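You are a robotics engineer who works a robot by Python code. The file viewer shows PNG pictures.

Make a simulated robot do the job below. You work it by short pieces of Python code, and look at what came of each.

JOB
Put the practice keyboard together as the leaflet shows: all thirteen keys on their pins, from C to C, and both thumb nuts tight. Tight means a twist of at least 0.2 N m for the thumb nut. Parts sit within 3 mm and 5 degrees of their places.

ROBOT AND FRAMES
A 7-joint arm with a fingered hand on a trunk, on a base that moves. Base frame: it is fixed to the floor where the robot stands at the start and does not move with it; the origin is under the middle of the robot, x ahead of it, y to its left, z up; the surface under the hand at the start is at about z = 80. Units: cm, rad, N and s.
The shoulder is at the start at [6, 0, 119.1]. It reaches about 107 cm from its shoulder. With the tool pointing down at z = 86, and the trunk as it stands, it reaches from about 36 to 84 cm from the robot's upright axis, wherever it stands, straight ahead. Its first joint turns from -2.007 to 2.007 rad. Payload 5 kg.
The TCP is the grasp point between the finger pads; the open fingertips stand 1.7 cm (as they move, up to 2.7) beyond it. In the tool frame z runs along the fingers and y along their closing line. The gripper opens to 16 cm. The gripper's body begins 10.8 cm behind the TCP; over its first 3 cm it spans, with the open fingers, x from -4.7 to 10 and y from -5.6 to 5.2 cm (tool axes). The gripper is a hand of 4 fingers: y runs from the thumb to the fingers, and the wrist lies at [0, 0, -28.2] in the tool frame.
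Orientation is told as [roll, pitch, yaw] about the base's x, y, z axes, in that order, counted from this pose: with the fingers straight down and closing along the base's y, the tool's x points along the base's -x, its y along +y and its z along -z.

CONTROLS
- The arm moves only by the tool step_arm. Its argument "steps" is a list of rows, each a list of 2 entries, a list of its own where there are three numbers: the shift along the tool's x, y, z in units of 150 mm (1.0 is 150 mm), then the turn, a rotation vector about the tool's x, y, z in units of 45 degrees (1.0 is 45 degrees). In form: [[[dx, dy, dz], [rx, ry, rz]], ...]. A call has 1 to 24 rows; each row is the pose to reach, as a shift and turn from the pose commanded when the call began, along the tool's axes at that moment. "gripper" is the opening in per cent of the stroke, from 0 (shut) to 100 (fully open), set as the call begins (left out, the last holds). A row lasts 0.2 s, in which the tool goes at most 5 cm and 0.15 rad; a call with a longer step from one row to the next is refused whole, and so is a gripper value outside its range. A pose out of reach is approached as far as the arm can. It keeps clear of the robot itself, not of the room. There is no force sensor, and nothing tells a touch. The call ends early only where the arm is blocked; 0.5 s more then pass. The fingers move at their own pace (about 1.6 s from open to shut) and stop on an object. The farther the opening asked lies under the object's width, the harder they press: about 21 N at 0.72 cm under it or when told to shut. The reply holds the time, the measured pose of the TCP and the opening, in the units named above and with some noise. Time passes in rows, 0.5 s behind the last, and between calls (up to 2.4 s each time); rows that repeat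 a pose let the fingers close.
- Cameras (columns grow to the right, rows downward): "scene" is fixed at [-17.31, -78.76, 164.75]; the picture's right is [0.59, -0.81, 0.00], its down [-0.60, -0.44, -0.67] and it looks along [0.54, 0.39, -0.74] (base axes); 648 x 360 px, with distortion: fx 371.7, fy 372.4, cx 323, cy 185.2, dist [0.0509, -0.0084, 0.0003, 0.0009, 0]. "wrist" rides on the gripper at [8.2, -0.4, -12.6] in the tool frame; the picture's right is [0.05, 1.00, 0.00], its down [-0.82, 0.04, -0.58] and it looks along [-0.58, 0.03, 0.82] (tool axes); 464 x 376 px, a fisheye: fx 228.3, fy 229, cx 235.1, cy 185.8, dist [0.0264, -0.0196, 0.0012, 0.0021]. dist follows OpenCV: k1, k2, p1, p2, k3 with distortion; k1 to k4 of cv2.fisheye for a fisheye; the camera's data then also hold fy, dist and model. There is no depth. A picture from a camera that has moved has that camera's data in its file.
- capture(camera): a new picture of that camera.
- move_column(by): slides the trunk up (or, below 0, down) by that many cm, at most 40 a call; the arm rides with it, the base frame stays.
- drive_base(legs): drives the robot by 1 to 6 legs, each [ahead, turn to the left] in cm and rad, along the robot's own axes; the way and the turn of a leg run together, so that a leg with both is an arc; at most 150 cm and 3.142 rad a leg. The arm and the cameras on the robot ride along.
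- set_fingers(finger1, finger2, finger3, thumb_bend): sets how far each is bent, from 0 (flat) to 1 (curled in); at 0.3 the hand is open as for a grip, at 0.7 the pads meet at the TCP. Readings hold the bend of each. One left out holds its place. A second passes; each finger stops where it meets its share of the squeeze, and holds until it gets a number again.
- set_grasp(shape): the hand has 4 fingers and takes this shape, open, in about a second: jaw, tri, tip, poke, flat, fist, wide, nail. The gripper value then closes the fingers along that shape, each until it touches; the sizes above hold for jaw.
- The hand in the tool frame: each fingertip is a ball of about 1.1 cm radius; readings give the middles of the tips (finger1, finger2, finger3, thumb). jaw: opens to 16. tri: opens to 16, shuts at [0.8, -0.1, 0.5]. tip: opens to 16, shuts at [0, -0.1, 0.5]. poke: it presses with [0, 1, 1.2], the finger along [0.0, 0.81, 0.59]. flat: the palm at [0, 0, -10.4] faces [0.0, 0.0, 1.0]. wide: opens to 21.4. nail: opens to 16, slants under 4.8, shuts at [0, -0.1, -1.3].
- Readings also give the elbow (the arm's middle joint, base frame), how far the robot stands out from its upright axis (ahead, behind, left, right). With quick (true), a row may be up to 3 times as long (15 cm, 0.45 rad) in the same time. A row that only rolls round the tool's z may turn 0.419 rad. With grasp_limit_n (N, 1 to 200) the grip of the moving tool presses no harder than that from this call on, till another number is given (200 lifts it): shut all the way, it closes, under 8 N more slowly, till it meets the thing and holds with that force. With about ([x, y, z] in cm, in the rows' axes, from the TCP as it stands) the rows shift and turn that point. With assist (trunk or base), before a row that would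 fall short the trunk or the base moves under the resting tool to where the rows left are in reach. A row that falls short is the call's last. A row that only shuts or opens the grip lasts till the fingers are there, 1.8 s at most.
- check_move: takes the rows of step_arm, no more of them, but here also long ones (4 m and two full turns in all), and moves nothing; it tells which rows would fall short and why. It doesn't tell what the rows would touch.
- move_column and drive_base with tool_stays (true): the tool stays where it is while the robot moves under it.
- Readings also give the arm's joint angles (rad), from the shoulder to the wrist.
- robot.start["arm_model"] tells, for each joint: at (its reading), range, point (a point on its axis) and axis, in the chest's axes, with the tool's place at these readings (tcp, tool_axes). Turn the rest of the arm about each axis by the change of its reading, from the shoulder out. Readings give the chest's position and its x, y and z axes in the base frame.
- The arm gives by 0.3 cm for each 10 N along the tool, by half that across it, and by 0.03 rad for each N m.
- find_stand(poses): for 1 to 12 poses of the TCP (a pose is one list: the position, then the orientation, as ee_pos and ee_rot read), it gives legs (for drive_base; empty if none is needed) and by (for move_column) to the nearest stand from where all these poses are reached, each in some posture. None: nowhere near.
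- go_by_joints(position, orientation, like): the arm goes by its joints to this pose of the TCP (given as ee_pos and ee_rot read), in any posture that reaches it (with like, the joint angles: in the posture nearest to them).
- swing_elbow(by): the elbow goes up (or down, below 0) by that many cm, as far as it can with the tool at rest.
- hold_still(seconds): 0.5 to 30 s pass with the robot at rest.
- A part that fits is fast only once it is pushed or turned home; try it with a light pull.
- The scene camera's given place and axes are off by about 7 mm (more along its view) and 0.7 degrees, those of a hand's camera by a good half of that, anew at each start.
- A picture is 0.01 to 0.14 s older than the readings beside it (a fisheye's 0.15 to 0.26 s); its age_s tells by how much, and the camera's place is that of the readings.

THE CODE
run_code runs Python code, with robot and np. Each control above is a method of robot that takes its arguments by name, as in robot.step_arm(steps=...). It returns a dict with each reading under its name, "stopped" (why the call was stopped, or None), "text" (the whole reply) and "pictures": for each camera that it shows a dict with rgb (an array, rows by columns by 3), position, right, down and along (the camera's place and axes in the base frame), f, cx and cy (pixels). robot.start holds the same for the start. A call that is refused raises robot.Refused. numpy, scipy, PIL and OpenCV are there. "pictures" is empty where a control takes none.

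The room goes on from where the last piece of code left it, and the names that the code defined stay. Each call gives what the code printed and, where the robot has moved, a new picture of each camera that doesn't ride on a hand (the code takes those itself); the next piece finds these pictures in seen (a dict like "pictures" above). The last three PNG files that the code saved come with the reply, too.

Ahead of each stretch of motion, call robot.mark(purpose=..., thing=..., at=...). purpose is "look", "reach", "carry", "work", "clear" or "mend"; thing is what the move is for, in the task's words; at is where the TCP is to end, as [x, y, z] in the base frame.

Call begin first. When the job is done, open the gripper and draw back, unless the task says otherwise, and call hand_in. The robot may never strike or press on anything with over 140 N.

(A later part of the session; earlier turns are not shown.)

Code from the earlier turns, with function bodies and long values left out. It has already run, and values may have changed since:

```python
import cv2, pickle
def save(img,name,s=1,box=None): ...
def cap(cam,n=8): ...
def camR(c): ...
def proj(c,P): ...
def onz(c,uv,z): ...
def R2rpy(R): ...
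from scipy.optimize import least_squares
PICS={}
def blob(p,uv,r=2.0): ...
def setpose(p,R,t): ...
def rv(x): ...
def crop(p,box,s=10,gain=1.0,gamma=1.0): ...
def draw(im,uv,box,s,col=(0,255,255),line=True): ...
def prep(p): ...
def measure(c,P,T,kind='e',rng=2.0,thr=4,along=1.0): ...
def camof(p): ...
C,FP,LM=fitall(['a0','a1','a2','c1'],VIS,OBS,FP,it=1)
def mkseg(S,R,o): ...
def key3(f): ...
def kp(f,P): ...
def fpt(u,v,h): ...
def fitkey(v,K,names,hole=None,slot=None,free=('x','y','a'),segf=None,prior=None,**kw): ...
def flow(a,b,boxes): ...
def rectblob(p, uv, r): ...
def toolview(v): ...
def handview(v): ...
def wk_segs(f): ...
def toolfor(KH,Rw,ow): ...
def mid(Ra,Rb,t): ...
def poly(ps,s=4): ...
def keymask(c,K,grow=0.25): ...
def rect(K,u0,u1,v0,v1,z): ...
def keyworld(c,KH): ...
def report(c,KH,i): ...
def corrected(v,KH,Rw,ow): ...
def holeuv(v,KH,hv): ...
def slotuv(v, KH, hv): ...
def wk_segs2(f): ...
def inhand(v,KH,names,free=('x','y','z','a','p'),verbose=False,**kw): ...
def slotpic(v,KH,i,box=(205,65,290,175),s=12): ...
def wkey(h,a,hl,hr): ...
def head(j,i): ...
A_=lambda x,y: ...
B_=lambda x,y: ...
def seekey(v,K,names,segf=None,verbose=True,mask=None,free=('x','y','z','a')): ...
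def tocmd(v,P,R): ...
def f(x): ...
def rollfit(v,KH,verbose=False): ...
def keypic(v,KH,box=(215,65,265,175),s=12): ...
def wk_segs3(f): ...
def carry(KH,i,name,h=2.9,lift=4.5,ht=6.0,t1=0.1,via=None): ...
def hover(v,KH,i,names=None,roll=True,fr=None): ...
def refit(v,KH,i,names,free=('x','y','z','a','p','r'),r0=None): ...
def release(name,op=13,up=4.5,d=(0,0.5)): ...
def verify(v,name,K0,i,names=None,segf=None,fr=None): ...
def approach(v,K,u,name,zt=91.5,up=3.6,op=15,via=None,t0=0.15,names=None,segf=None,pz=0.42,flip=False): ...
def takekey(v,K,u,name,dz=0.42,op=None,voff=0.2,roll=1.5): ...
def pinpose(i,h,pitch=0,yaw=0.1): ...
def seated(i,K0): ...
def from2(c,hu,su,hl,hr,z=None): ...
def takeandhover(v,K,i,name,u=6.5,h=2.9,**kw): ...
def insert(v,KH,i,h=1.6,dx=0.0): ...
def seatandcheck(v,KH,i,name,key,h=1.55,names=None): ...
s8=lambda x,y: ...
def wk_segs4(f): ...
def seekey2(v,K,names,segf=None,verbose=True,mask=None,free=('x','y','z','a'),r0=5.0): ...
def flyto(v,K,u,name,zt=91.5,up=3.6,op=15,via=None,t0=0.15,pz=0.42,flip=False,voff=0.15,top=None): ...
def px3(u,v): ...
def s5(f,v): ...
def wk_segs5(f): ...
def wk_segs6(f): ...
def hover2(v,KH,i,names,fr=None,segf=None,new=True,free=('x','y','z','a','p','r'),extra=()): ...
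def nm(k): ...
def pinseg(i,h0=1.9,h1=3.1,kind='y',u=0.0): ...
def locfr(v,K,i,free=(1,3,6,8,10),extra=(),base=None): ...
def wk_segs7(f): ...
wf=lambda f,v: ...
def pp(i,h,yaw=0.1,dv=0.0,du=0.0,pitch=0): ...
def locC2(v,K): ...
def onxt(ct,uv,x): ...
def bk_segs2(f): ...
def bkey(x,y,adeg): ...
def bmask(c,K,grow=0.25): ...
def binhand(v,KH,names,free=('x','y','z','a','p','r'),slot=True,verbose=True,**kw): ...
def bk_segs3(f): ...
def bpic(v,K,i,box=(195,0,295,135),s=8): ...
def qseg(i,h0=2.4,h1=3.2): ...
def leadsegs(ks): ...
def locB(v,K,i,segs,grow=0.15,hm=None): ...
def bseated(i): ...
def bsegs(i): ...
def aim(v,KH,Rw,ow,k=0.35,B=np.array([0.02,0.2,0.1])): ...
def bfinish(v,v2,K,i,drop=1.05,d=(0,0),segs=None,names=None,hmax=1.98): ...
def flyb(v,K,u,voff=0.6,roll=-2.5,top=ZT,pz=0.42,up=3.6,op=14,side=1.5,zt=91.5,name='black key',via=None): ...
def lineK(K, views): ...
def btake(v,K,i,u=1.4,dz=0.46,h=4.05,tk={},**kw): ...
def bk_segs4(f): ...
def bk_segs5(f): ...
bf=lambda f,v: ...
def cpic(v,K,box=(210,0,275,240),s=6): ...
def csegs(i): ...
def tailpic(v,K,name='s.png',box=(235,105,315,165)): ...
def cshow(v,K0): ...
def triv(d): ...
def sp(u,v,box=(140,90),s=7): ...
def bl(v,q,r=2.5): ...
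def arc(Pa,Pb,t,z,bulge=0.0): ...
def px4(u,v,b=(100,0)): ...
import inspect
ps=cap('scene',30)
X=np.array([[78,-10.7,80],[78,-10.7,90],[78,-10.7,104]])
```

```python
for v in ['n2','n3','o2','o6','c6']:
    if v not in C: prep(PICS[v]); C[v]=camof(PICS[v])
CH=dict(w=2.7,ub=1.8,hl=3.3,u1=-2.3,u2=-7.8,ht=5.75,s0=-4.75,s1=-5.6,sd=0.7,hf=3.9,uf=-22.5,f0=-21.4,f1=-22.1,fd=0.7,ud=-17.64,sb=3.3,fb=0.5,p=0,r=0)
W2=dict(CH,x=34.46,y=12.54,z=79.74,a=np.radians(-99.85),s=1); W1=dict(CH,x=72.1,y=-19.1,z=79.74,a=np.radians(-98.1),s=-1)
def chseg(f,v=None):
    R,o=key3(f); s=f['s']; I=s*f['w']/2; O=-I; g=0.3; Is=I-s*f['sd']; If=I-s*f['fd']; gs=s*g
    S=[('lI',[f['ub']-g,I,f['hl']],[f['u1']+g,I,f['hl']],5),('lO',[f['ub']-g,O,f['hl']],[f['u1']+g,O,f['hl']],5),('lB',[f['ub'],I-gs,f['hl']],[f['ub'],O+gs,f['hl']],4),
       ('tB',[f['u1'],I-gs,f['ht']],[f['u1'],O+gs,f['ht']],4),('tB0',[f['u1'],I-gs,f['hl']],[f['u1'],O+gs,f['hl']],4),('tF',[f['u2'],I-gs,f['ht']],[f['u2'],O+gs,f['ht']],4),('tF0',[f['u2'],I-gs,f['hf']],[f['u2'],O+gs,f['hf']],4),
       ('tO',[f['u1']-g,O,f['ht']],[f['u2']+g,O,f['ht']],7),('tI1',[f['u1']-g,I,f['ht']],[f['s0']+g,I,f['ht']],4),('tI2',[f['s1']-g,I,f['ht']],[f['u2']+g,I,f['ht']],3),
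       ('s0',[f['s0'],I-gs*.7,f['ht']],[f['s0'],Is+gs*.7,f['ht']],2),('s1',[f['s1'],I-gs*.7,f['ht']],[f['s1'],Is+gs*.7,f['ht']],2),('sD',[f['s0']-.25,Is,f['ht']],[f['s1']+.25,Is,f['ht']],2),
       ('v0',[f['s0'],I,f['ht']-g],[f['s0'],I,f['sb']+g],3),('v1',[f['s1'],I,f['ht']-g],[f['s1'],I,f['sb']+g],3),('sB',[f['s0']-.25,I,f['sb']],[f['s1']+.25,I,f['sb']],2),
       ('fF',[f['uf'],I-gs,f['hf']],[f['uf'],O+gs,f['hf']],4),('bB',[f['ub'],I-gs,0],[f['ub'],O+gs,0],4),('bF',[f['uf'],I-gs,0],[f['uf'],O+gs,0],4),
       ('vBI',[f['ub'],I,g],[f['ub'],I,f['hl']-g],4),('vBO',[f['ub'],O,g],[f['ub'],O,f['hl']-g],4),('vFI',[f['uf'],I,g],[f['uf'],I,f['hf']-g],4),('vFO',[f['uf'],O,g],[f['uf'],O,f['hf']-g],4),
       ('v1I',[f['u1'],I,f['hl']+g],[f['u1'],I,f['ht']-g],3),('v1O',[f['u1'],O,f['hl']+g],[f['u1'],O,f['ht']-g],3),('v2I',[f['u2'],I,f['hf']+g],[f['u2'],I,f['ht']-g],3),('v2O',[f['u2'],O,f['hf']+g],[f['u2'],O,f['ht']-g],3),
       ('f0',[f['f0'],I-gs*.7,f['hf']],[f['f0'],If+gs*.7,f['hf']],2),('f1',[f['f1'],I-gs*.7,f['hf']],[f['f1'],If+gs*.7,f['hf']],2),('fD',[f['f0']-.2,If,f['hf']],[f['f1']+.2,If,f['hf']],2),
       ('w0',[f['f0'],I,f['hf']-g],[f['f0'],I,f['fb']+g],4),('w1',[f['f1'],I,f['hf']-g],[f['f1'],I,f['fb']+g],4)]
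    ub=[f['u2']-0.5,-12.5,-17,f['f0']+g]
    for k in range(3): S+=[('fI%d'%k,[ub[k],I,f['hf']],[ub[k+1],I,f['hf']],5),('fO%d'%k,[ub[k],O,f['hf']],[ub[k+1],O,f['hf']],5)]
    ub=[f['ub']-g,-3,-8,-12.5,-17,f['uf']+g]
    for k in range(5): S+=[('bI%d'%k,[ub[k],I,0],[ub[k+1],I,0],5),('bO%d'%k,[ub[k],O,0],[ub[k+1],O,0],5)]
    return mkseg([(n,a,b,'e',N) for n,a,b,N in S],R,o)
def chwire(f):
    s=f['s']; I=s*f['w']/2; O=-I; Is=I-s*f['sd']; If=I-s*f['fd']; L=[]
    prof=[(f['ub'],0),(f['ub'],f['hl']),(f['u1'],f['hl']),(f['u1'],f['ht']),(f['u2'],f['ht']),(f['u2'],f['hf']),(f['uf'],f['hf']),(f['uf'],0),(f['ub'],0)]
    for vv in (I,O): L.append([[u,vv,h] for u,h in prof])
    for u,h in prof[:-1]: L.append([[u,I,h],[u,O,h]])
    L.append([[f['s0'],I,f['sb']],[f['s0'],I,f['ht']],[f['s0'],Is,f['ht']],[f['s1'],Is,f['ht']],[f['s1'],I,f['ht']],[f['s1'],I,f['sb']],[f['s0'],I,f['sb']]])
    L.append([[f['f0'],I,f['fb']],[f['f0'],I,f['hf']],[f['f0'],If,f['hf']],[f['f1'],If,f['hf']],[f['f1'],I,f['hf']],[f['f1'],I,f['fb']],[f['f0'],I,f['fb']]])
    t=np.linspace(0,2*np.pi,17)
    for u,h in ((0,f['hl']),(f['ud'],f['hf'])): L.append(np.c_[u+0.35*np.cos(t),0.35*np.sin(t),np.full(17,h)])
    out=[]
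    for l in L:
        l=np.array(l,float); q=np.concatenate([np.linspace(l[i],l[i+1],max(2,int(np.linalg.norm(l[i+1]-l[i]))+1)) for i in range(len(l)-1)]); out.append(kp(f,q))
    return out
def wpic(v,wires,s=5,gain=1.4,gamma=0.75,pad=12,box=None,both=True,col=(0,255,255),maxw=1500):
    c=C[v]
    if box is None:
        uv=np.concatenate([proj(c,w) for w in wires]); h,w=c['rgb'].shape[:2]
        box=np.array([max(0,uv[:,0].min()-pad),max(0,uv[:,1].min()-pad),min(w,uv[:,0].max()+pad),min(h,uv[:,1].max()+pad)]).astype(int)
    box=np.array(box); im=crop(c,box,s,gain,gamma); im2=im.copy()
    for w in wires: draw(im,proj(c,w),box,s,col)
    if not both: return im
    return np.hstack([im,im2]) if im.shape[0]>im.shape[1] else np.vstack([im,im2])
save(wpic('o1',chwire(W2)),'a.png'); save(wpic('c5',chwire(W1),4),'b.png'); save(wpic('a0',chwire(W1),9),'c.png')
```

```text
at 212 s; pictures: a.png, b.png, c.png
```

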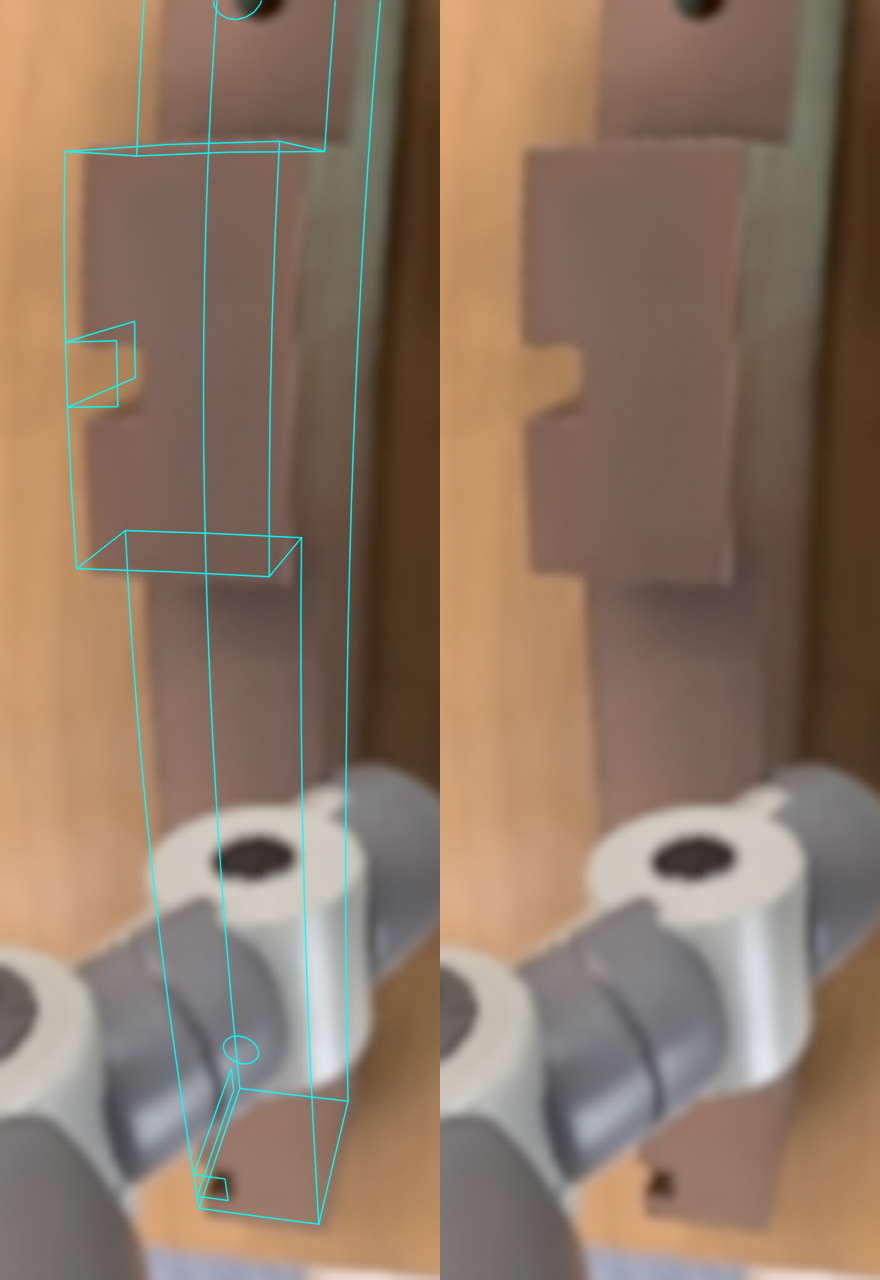

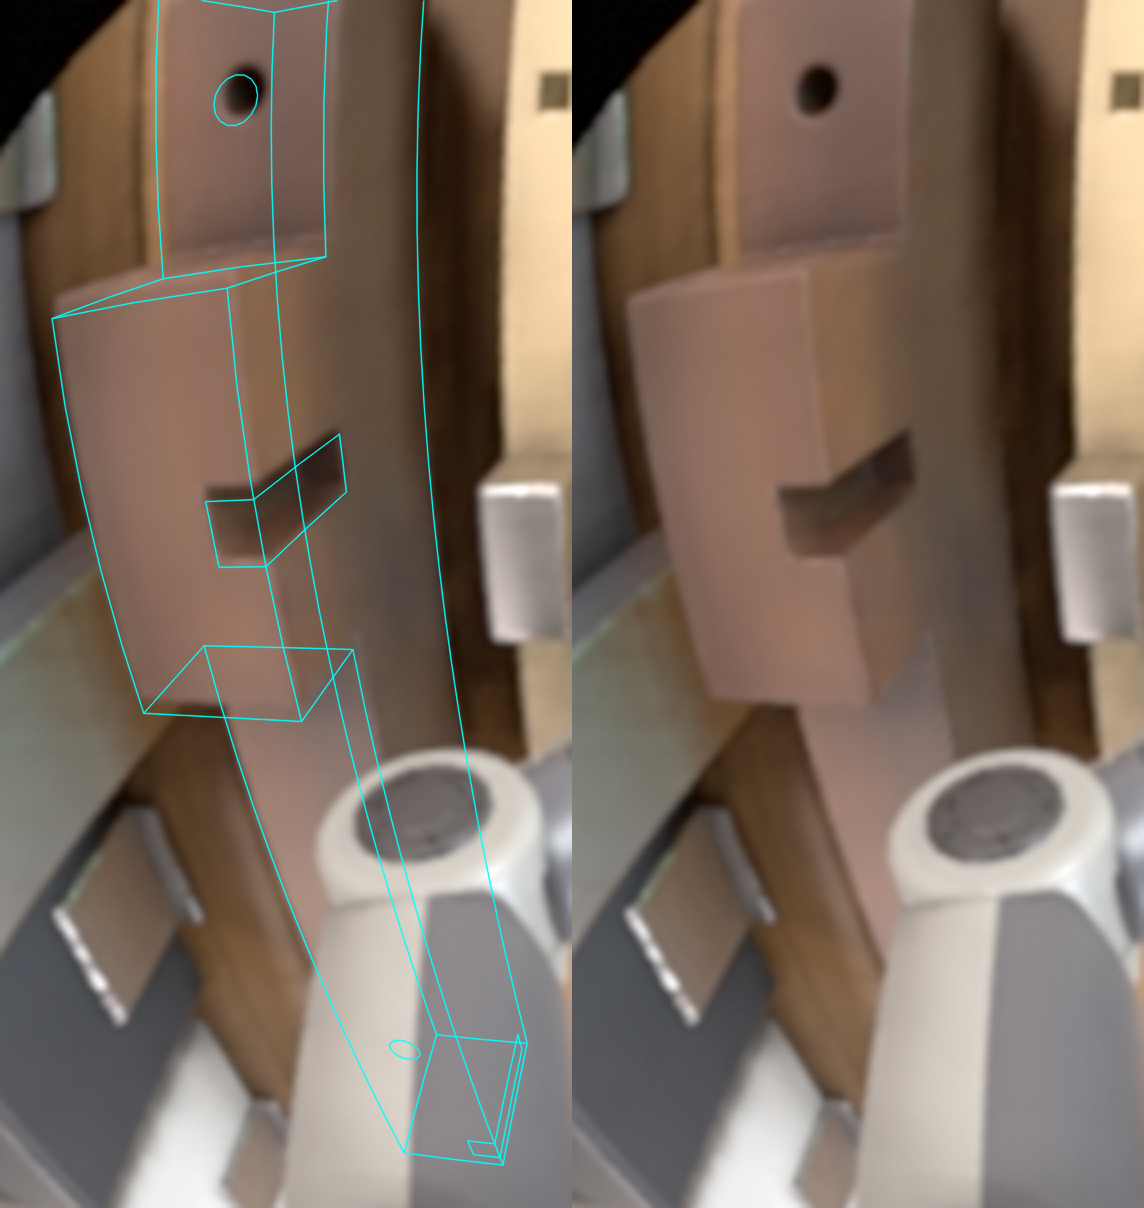

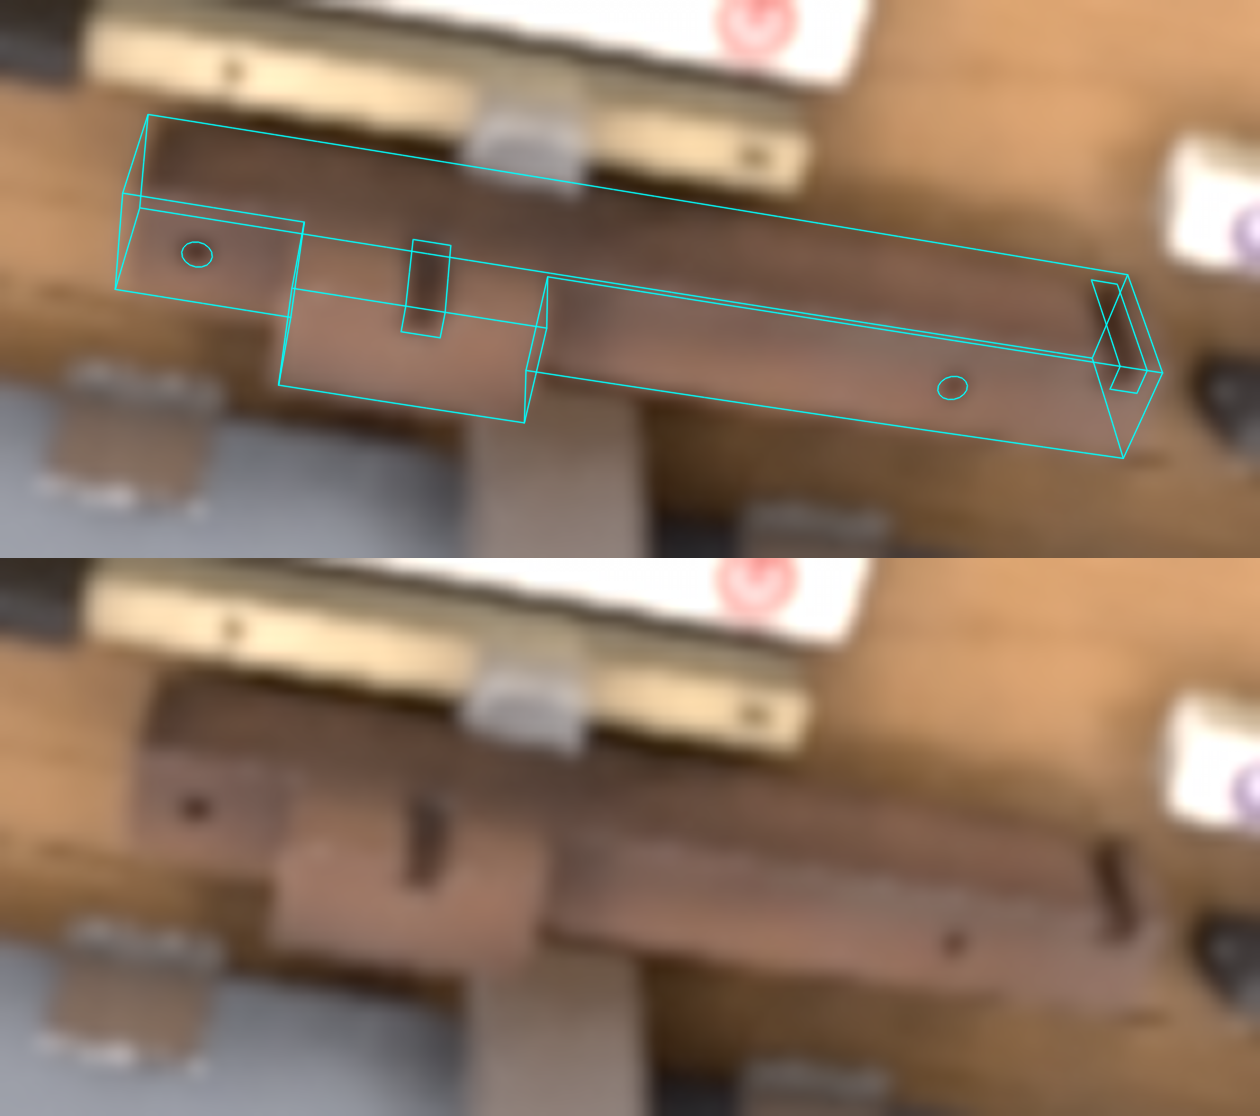

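```python
def chboxes(f):
    w=f['w']/2; s=f['s']; I=s*w; Is=I-s*f['sd']; lo,hi=min(-I,Is),max(-I,Is)
    return [((f['uf'],-w,0),(f['ub'],w,f['hl'])),((f['uf'],-w,0),(f['u2'],w,f['hf'])),((f['u2'],-w,0),(f['s1'],w,f['ht'])),((f['s0'],-w,0),(f['u1'],w,f['ht'])),((f['u2'],lo,0),(f['u1'],hi,f['ht']))]
def visible(c,P,f,boxes,sh=0.04):
    R,o=key3(f); A=(np.array(c['position'])-o)@R; B=(P-o)@R; d=B-A; d=np.where(np.abs(d)<1e-9,1e-9,d); ok=np.ones(len(P),bool)
    for lo,hi in boxes:
        t0=(np.array(lo)+sh-A)/d; t1=(np.array(hi)-sh-A)/d; tn=np.minimum(t0,t1).max(1); tf=np.maximum(t0,t1).min(1)
        ok&=~((tn<tf)&(tn<1)&(tf>0))
    return ok
def greymask(p,thr=0.13,grow=3):
    im=cv2.GaussianBlur(p['rgb'].astype(np.float32),(0,0),1.0); m=((im[...,0]-im[...,2])/(im[...,0]+1)<thr)
    m=cv2.morphologyEx(m.astype(np.uint8),cv2.MORPH_OPEN,np.ones((5,5),np.uint8)); m=cv2.dilate(m,np.ones((2*grow+1,)*2,np.uint8)); m[312:]=1
    return m>0
def bundle(objs,dims,segf,boxf,ptsf=None,it=4,rng0=5,sp=0.2,sa=0.006,st=0.003,dprior=0.3,thr=2.0,verbose=True,skip=None,objfree=('x','y','a'),maskf=greymask,minsep=2.2):
    """objs: list of (par,[views]); dims shared. each view has its own small pose offset"""
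    names=[]; x0=[]; sg=[]
    for k in dims: names.append(('d',k)); x0.append(objs[0][0][k]); sg.append(dprior if np.isscalar(dprior) else dprior.get(k,0.3))
    for i,(f,vs) in enumerate(objs):
        for k in objfree: names.append((i,k)); x0.append(f[k]); sg.append(1.0 if k in 'xyz' else 0.1)
        for v in vs:
            for k in range(6): names.append((v,k)); x0.append(0); sg.append(sp if k<3 else (st if k<5 else sa))
    x0=np.array(x0,float); sg=np.array(sg); ix={n:j for j,n in enumerate(names)}; x=x0.copy()
    def par(x,i):
        f=dict(objs[i][0]); f.update({k:x[ix['d',k]] for k in dims}); f.update({k:x[ix[i,k]] for k in objfree}); return f
    def cam(x,v):
        c=C[v]; d=x[ix[v,0]:ix[v,0]+6]; Rr=rv(d[3:]); t0=c.get('tP',np.array(c['position'])); return setpose(c,Rr@camR(c),t0+d[:3]+Rr@(np.array(c['position'])-t0))
    masks={v:maskf(C[v]) for f,vs in objs for v in vs}
    for k in range(it):
        Ms={}
        for i,(f_,vs) in enumerate(objs):
            f=par(x,i); S=segf(f); ns=list(S); P=np.concatenate([S[n][0] for n in ns]); T=np.concatenate([S[n][1] for n in ns]); nm=np.concatenate([[n]*len(S[n][0]) for n in ns])
            for v in vs:
                c=cam(x,v); uv,nr,ok,off,s_=measure(c,P,T,'e',rng=rng0 if k==0 else (2.2 if k<it-1 else 1.2),thr=thr,along=0.7)
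                vis=visible(c,P,f,boxf(f))&((P-c['position'])@c['along']>1); u0=proj(c,P); u=np.clip(np.round(u0).astype(int),0,np.array(masks[v].shape[::-1])-1); ok&=vis&~masks[v][u[:,1],u[:,0]]
                # drop points that lie close to another visible edge
                for j in np.where(ok)[0]:
                    o=vis&(nm!=nm[j])&(np.abs(nr@nr[j])>0.9); dd=u0[o]-u0[j]; dn=np.abs(dd@nr[j]); dt=np.abs(dd@[nr[j][1],-nr[j][0]])
                    if ((dn<minsep)&(dt<6)&((np.abs((P[o]-P[j])@np.cross(T[j],[0.3,0.5,0.8]))>0.1))).any(): ok[j]=False
                if skip: ok&=~np.array([n in skip.get(v,()) or n in skip.get('*',()) for n in nm])
                pts=[]
                if ptsf:
                    Q=ptsf(f); vq=visible(c,Q,f,boxf(f))
                    for j,q in enumerate(Q):
                        a=proj(c,q); ai=np.round(a).astype(int)
                        if vq[j] and 6<a[0]<masks[v].shape[1]-6 and 6<a[1]<masks[v].shape[0]-6 and not masks[v][ai[1],ai[0]] and not (skip and 'h%d'%j in skip.get(v,())):
                            r=max(2.2,1.25*np.linalg.norm(proj(c,q+0.4*c['right'])-a)); b=blob(c,a,r+1.5); b=blob(c,b,r+0.7)
                            if np.linalg.norm(b-a)<(rng0+2 if k==0 else 2.5): pts.append((j,b))
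                Ms[v]=(uv,nr,ok,nm,pts)
        def F(x,det=False):
            res=[(x-x0)/sg]
            for i,(f_,vs) in enumerate(objs):
                f=par(x,i); S=segf(f); P=np.concatenate([S[n][0] for n in S]); Q=ptsf(f) if ptsf else None
                for v in vs:
                    c=cam(x,v); uv,nr,ok,nm,pts=Ms[v]; e=((proj(c,P[ok])-uv[ok])*nr[ok]).sum(1); res.append(e/0.3); ep=[(proj(c,Q[j])-b) for j,b in pts]; res+=[a/0.2 for a in ep]
                    if det: print(v,ok.sum(),'rms %.2f'%np.sqrt((e**2).mean()) if len(e) else '',np.round(ep,2).tolist(),'d',np.round(x[ix[v,0]:ix[v,0]+3],2),np.round(np.degrees(x[ix[v,3]:ix[v,3]+3]),2),(' '.join('%s %.1f(%d)'%(n,e[nm[ok]==n].mean(),(nm[ok]==n).sum()) for n in dict.fromkeys(nm[ok])) if verbose>1 else ''))
            return np.concatenate(res)
        s=least_squares(F,x,loss='soft_l1' if k<it-1 else 'cauchy',x_scale=sg,max_nfev=25); x=s.x
    sd=np.sqrt(np.diag(np.linalg.inv(s.jac.T@s.jac)))
    if verbose: F(x,True); print({k:(round(x[ix['d',k]],2),round(sd[ix['d',k]],2)) for k in dims}); print([{k:round(float(par(x,i)[k]),3) for k in objfree} for i in range(len(objs))])
    cams={}
    for f,vs in objs:
        for v in vs:
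            c=cam(x,v); d=x[ix[v,0]:ix[v,0]+6]
            if 'tP' in c: c['tP']=C[v]['tP']+d[:3]; c['tR']=rv(d[3:])@C[v]['tR']
            c['ok']=Ms[v]; cams[v]=c
    return [par(x,i) for i in range(len(objs))],cams
chpts=lambda f: kp(f,[[0,0,f['hl']],[f['ud'],0,f['hf']]])
import time; t=time.time()
W2a=dict(W2,x=34.16,y=12.57); W1a=dict(W1,x=72.0,y=-19.22)
for f in (W1a,W2a): f.update(ub=1.6,u1=-2.2)
dims=['w','ub','hl','u1','u2','ht','s0','s1','sd','hf','uf','f0','f1','fd','ud','sb']
(W1b,W2b),cams=bundle([(W1a,['a0','a1','c5','c6','n1','n2','n3','c1']),(W2a,['o1','o2','h1','o6','n13'])],dims,chseg,chboxes,chpts,verbose=1,skip={'*':['bI%d'%k for k in range(5)]+['bO%d'%k for k in range(5)]+['bB','bF']})
print(time.time()-t)
for v in cams: C[v+'b']=cams[v]
save(wpic('o1b',chwire(W2b)),'a.png'); save(wpic('c5b',chwire(W1b),4),'b.png'); save(wpic('h1b',chwire(W2b),6),'c.png')
```

```text
a0 80 rms 0.42 [[-1.19, 0.11], [-0.26, -0.02]] d [1.64 0.14 0.03] [ 0.06  2.39 -0.09] 
a1 72 rms 0.28 [[-0.13, 0.48]] d [ 0.67 -0.07  0.2 ] [0.01 1.46 0.1 ] 
c5 56 rms 0.33 [[-0.39, -0.05]] d [-0.03  0.06  0.11] [-0.07  0.17  0.79] 
c6 40 rms 0.20 [[2.03, 0.05]] d [ 0.21 -0.06 -0.11] [0.07 0.48 0.08] 
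n1 23 rms 0.39 [[0.6, -0.03]] d [-0.08 -0.01 -0.1 ] [-0.03  0.08 -0.01] 
n2 25 rms 0.44 [[-0.93, -0.88]] d [ 0.   -0.06 -0.12] [-1.76  4.   -1.26] 
n3 29 rms 0.44 [[0.12, -0.03]] d [-0.02 -0.02  0.07] [0.01 0.04 0.62] 
c1 41 rms 0.75 [[-1.59, -0.01]] d [-0.49  0.05  0.08] [-0.03 -0.03 -1.79] 
o1 53 rms 0.32 [] d [ 0.01  0.02 -0.18] [-0.8   0.19  0.05] 
o2 48 rms 0.29 [] d [-0.01  0.12 -0.03] [-0.35  0.03  0.07] 
h1 47 rms 0.36 [[0.11, -0.08]] d [-0.01 -0.09 -0.07] [-0.42 -0.   -0.15] 
o6 69 rms 0.40 [[0.42, -0.87]] d [-0.   -0.02  0.26] [ 0.04  0.13 -0.11] 
n13 48 rms 0.53 [[0.45, -0.24]] d [ 0.01 -0.02  0.11] [ 0.05 -0.04  0.37] 
{'w': (np.float64(2.81), np.float64(0.01)), 'ub': (np.float64(1.54), np.float64(0.02)), 'hl': (np.float64(3.14), np.float64(0.1)), 'u1': (np.float64(-2.21), np.float64(0.02)), 'u2': (np.float64(-7.84), np.float64(0.04)), 'ht': (np.float64(5.68), np.float64(0.09)), 's0': (np.float64(-4.79), np.float64(0.02)), 's1': (np.float64(-5.7), np.float64(0.03)), 'sd': (np.float64(0.8), np.float64(0.01)), 'hf': (np.float64(3.67), np.float64(0.1)), 'uf': (np.float64(-22.61), np.float64(0.1)), 'f0': (np.float64(-20.91), np.float64(0.09)), 'f1': (np.float64(-21.8), np.float64(0.1)), 'fd': (np.float64(0.75), np.float64(0.02)), 'ud': (np.float64(-17.59), np.float64(0.08)), 'sb': (np.float64(3.45), np.float64(0.1))}
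[{'x': 72.209, 'y': -19.097, 'a': -1.711}, {'x': 34.185, 'y': 12.623, 'a': -1.746}]
75.54396486282349
at 212 s; pictures: a.png, b.png, c.png
```

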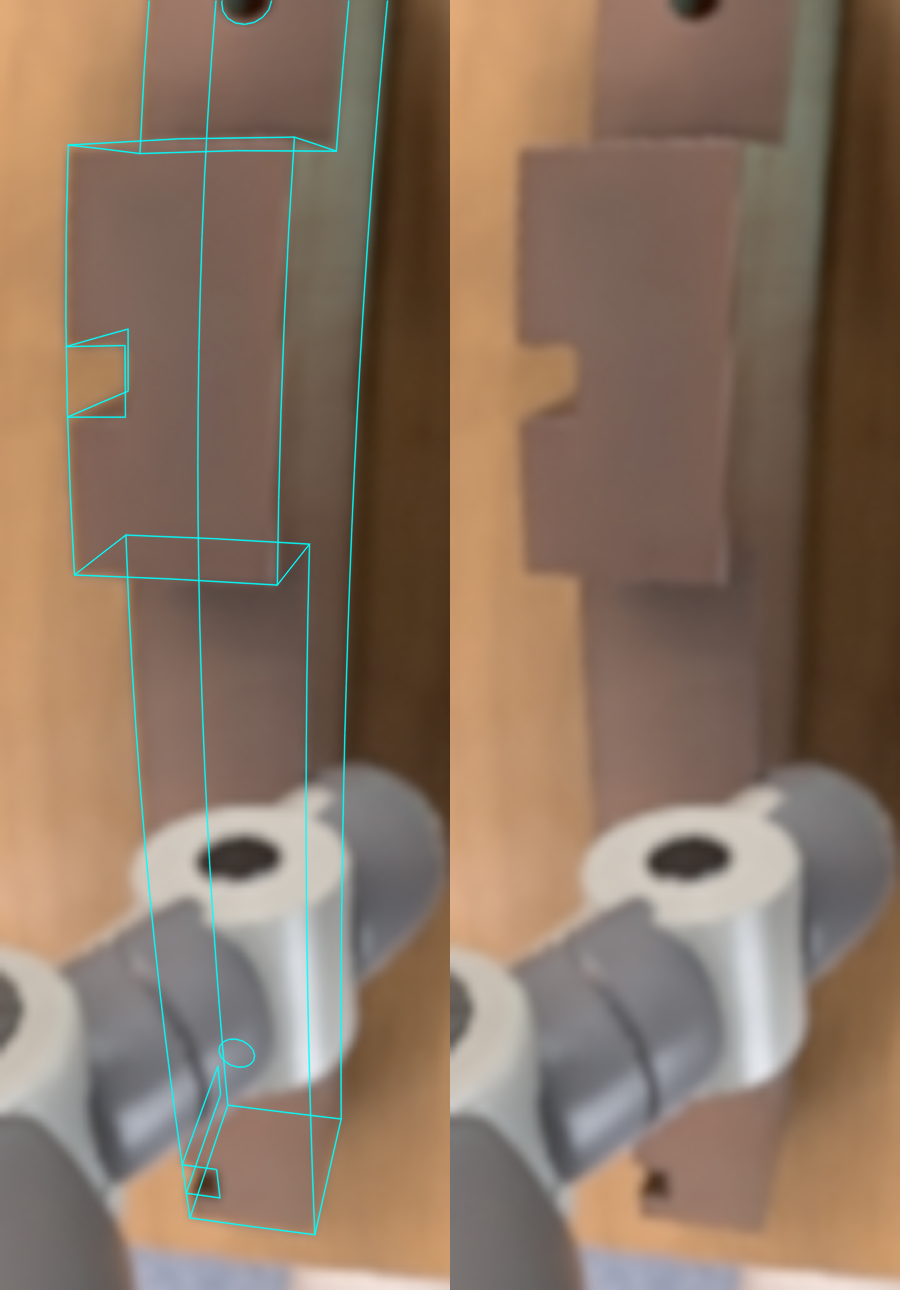

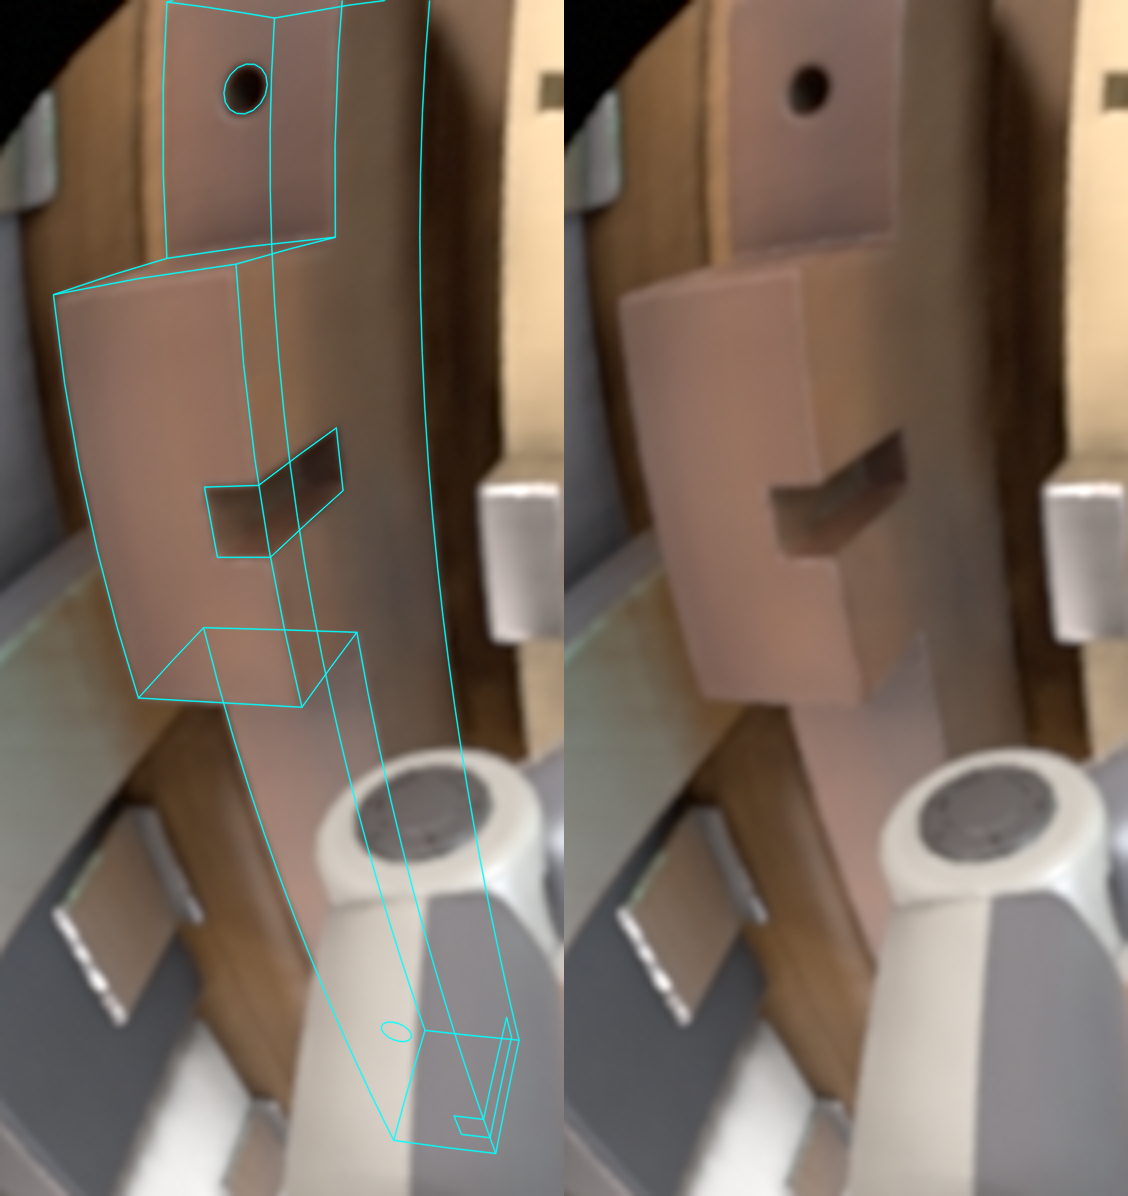

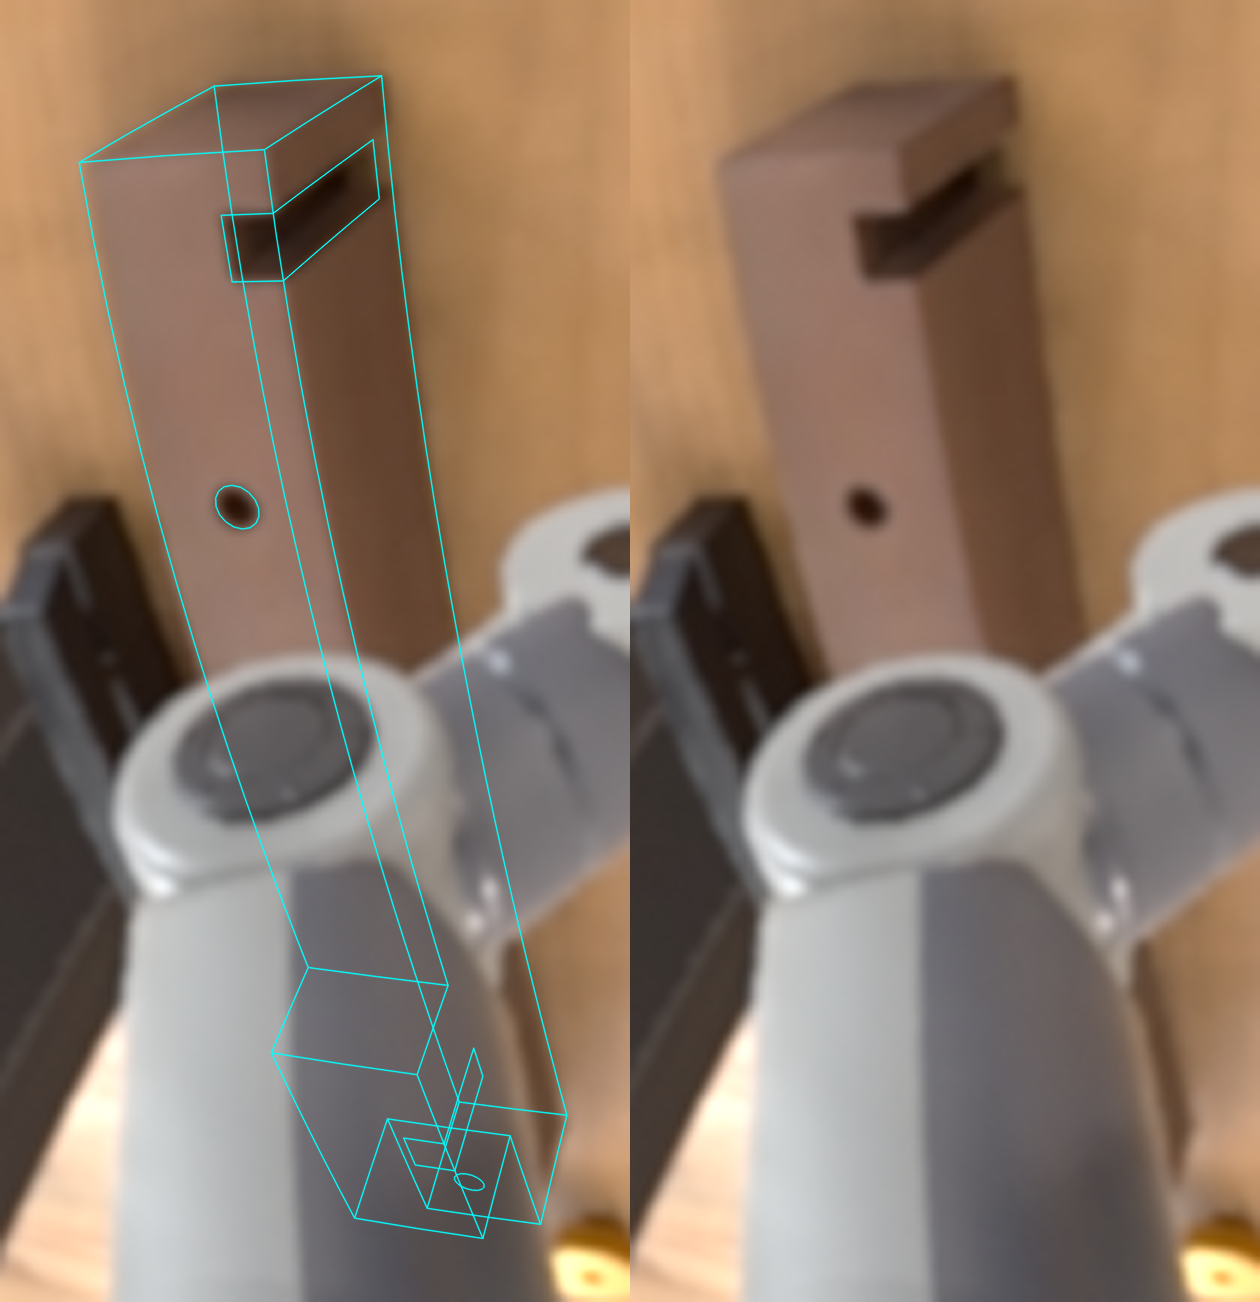

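```python
src=inspect.getsource(bundle)
src=src.replace("res.append(e/0.3)","res.append(rob(e/0.3))").replace("res+=[a/0.2 for a in ep]","res+=[rob(a/0.25) for a in ep]").replace("s=least_squares(F,x,loss='soft_l1' if k<it-1 else 'cauchy',x_scale=sg,max_nfev=25)","rob=(lambda e:0.6*np.sign(e)*np.sqrt(2*(np.sqrt(1+e*e)-1))) if k<it-1 else (lambda e:0.6*np.sign(e)*np.sqrt(np.log1p(e*e))); s=least_squares(F,x,x_scale=sg,max_nfev=15)")
BSRC=src; exec(src)
for f in (W1b,W2b): f['fb']=0
W1b.update(x=72.05,y=-19.15)
t=time.time()
(W1c,W2c),cams=bundle([(W1b,['a1','c5','c6','n1','n3']),(W2b,['o1','o2','h1','o6','n13'])],dims,chseg,chboxes,chpts,verbose=1,it=3,rng0=4)
print(time.time()-t)
for v in cams: C[v+'b']=cams[v]
def cpx(box,s,u,v): return np.array([box[0]+(u+0.5)/s-0.5,box[1]+(v+0.5)/s-0.5])
print('post top, -y corner',triv({'a0':cpx((130,130),6,542,1078),'S13':cpx((250,20),9,722,198)}))
print('post top, +y corner',triv({'a0':cpx((130,130),6,697,1085),'S13':cpx((250,20),9,642,162)}))
print('post foot +y',onz(C['a1'],cpx((290,20),6,620,430),79.74),onz(C['a0'],cpx((130,130),6,680,438),79.74), onz(C['c5'],cpx((0,20),4,222,692),79.74))
save(wpic('o6b',chwire(W2c),9),'a.png'); save(wpic('n1b',chwire(W1c),6),'b.png'); save(wpic('h1b',chwire(W2c),6),'c.png')
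```

```text
a1 84 rms 0.37 [[-0.06, 0.23]] d [ 0.06  0.03 -0.05] [ 0.03  0.05 -0.02] 
c5 64 rms 0.24 [[-0.5, 0.03]] d [0.   0.09 0.1 ] [-0.07  0.06  0.35] 
c6 49 rms 0.43 [[2.5, 2.09]] d [ 0.21 -0.09 -0.11] [ 0.06  0.04 -0.09] 
n1 30 rms 0.36 [[0.5, -0.04]] d [-0.15 -0.02 -0.11] [-0.01  0.04 -0.14] 
n3 38 rms 0.42 [[0.21, -0.04]] d [-0.13 -0.01  0.04] [0.   0.03 0.22] 
o1 68 rms 0.31 [] d [ 0.04 -0.07 -0.12] [-0.09  0.06  0.08] 
o2 59 rms 0.31 [] d [0.04 0.08 0.02] [ 0.01 -0.02 -0.04] 
h1 65 rms 0.40 [[-0.01, -0.01]] d [ 0.01 -0.05 -0.1 ] [-0.03  0.01 -0.08] 
o6 92 rms 0.37 [[0.44, -0.67]] d [-0.02  0.03  0.19] [ 0.06  0.03 -0.04] 
n13 66 rms 0.45 [[0.47, -0.29]] d [-0.07  0.01  0.07] [0.06 0.01 0.28] 
{'w': (np.float64(2.8), np.float64(0.01)), 'ub': (np.float64(1.54), np.float64(0.03)), 'hl': (np.float64(3.18), np.float64(0.03)), 'u1': (np.float64(-2.21), np.float64(0.02)), 'u2': (np.float64(-7.81), np.float64(0.03)), 'ht': (np.float64(5.72), np.float64(0.02)), 's0': (np.float64(-4.77), np.float64(0.03)), 's1': (np.float64(-5.68), np.float64(0.03)), 'sd': (np.float64(0.79), np.float64(0.02)), 'hf': (np.float64(3.76), np.float64(0.03)), 'uf': (np.float64(-22.75), np.float64(0.07)), 'f0': (np.float64(-21.05), np.float64(0.07)), 'f1': (np.float64(-21.95), np.float64(0.07)), 'fd': (np.float64(0.77), np.float64(0.03)), 'ud': (np.float64(-17.74), np.float64(0.07)), 'sb': (np.float64(3.5), np.float64(0.04))}
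[{'x': 72.138, 'y': -19.115, 'a': -1.715}, {'x': 34.185, 'y': 12.577, 'a': -1.75}]
49.53937530517578
post top, -y corner (array([ 78.03641784, -12.608335  , 105.55842049]), array([0.8, 0.4]))
post top, +y corner (array([ 78.52552205,  -8.67099192, 105.4874961 ]), array([0.5, 0.3]))
post foot +y [78.52843571 -8.5033526  79.74      ] [78.38854798 -8.51115295 79.74      ] [81.9074924  -6.67974861 79.74      ]
at 212 s; pictures: a.png, b.png, c.png
```

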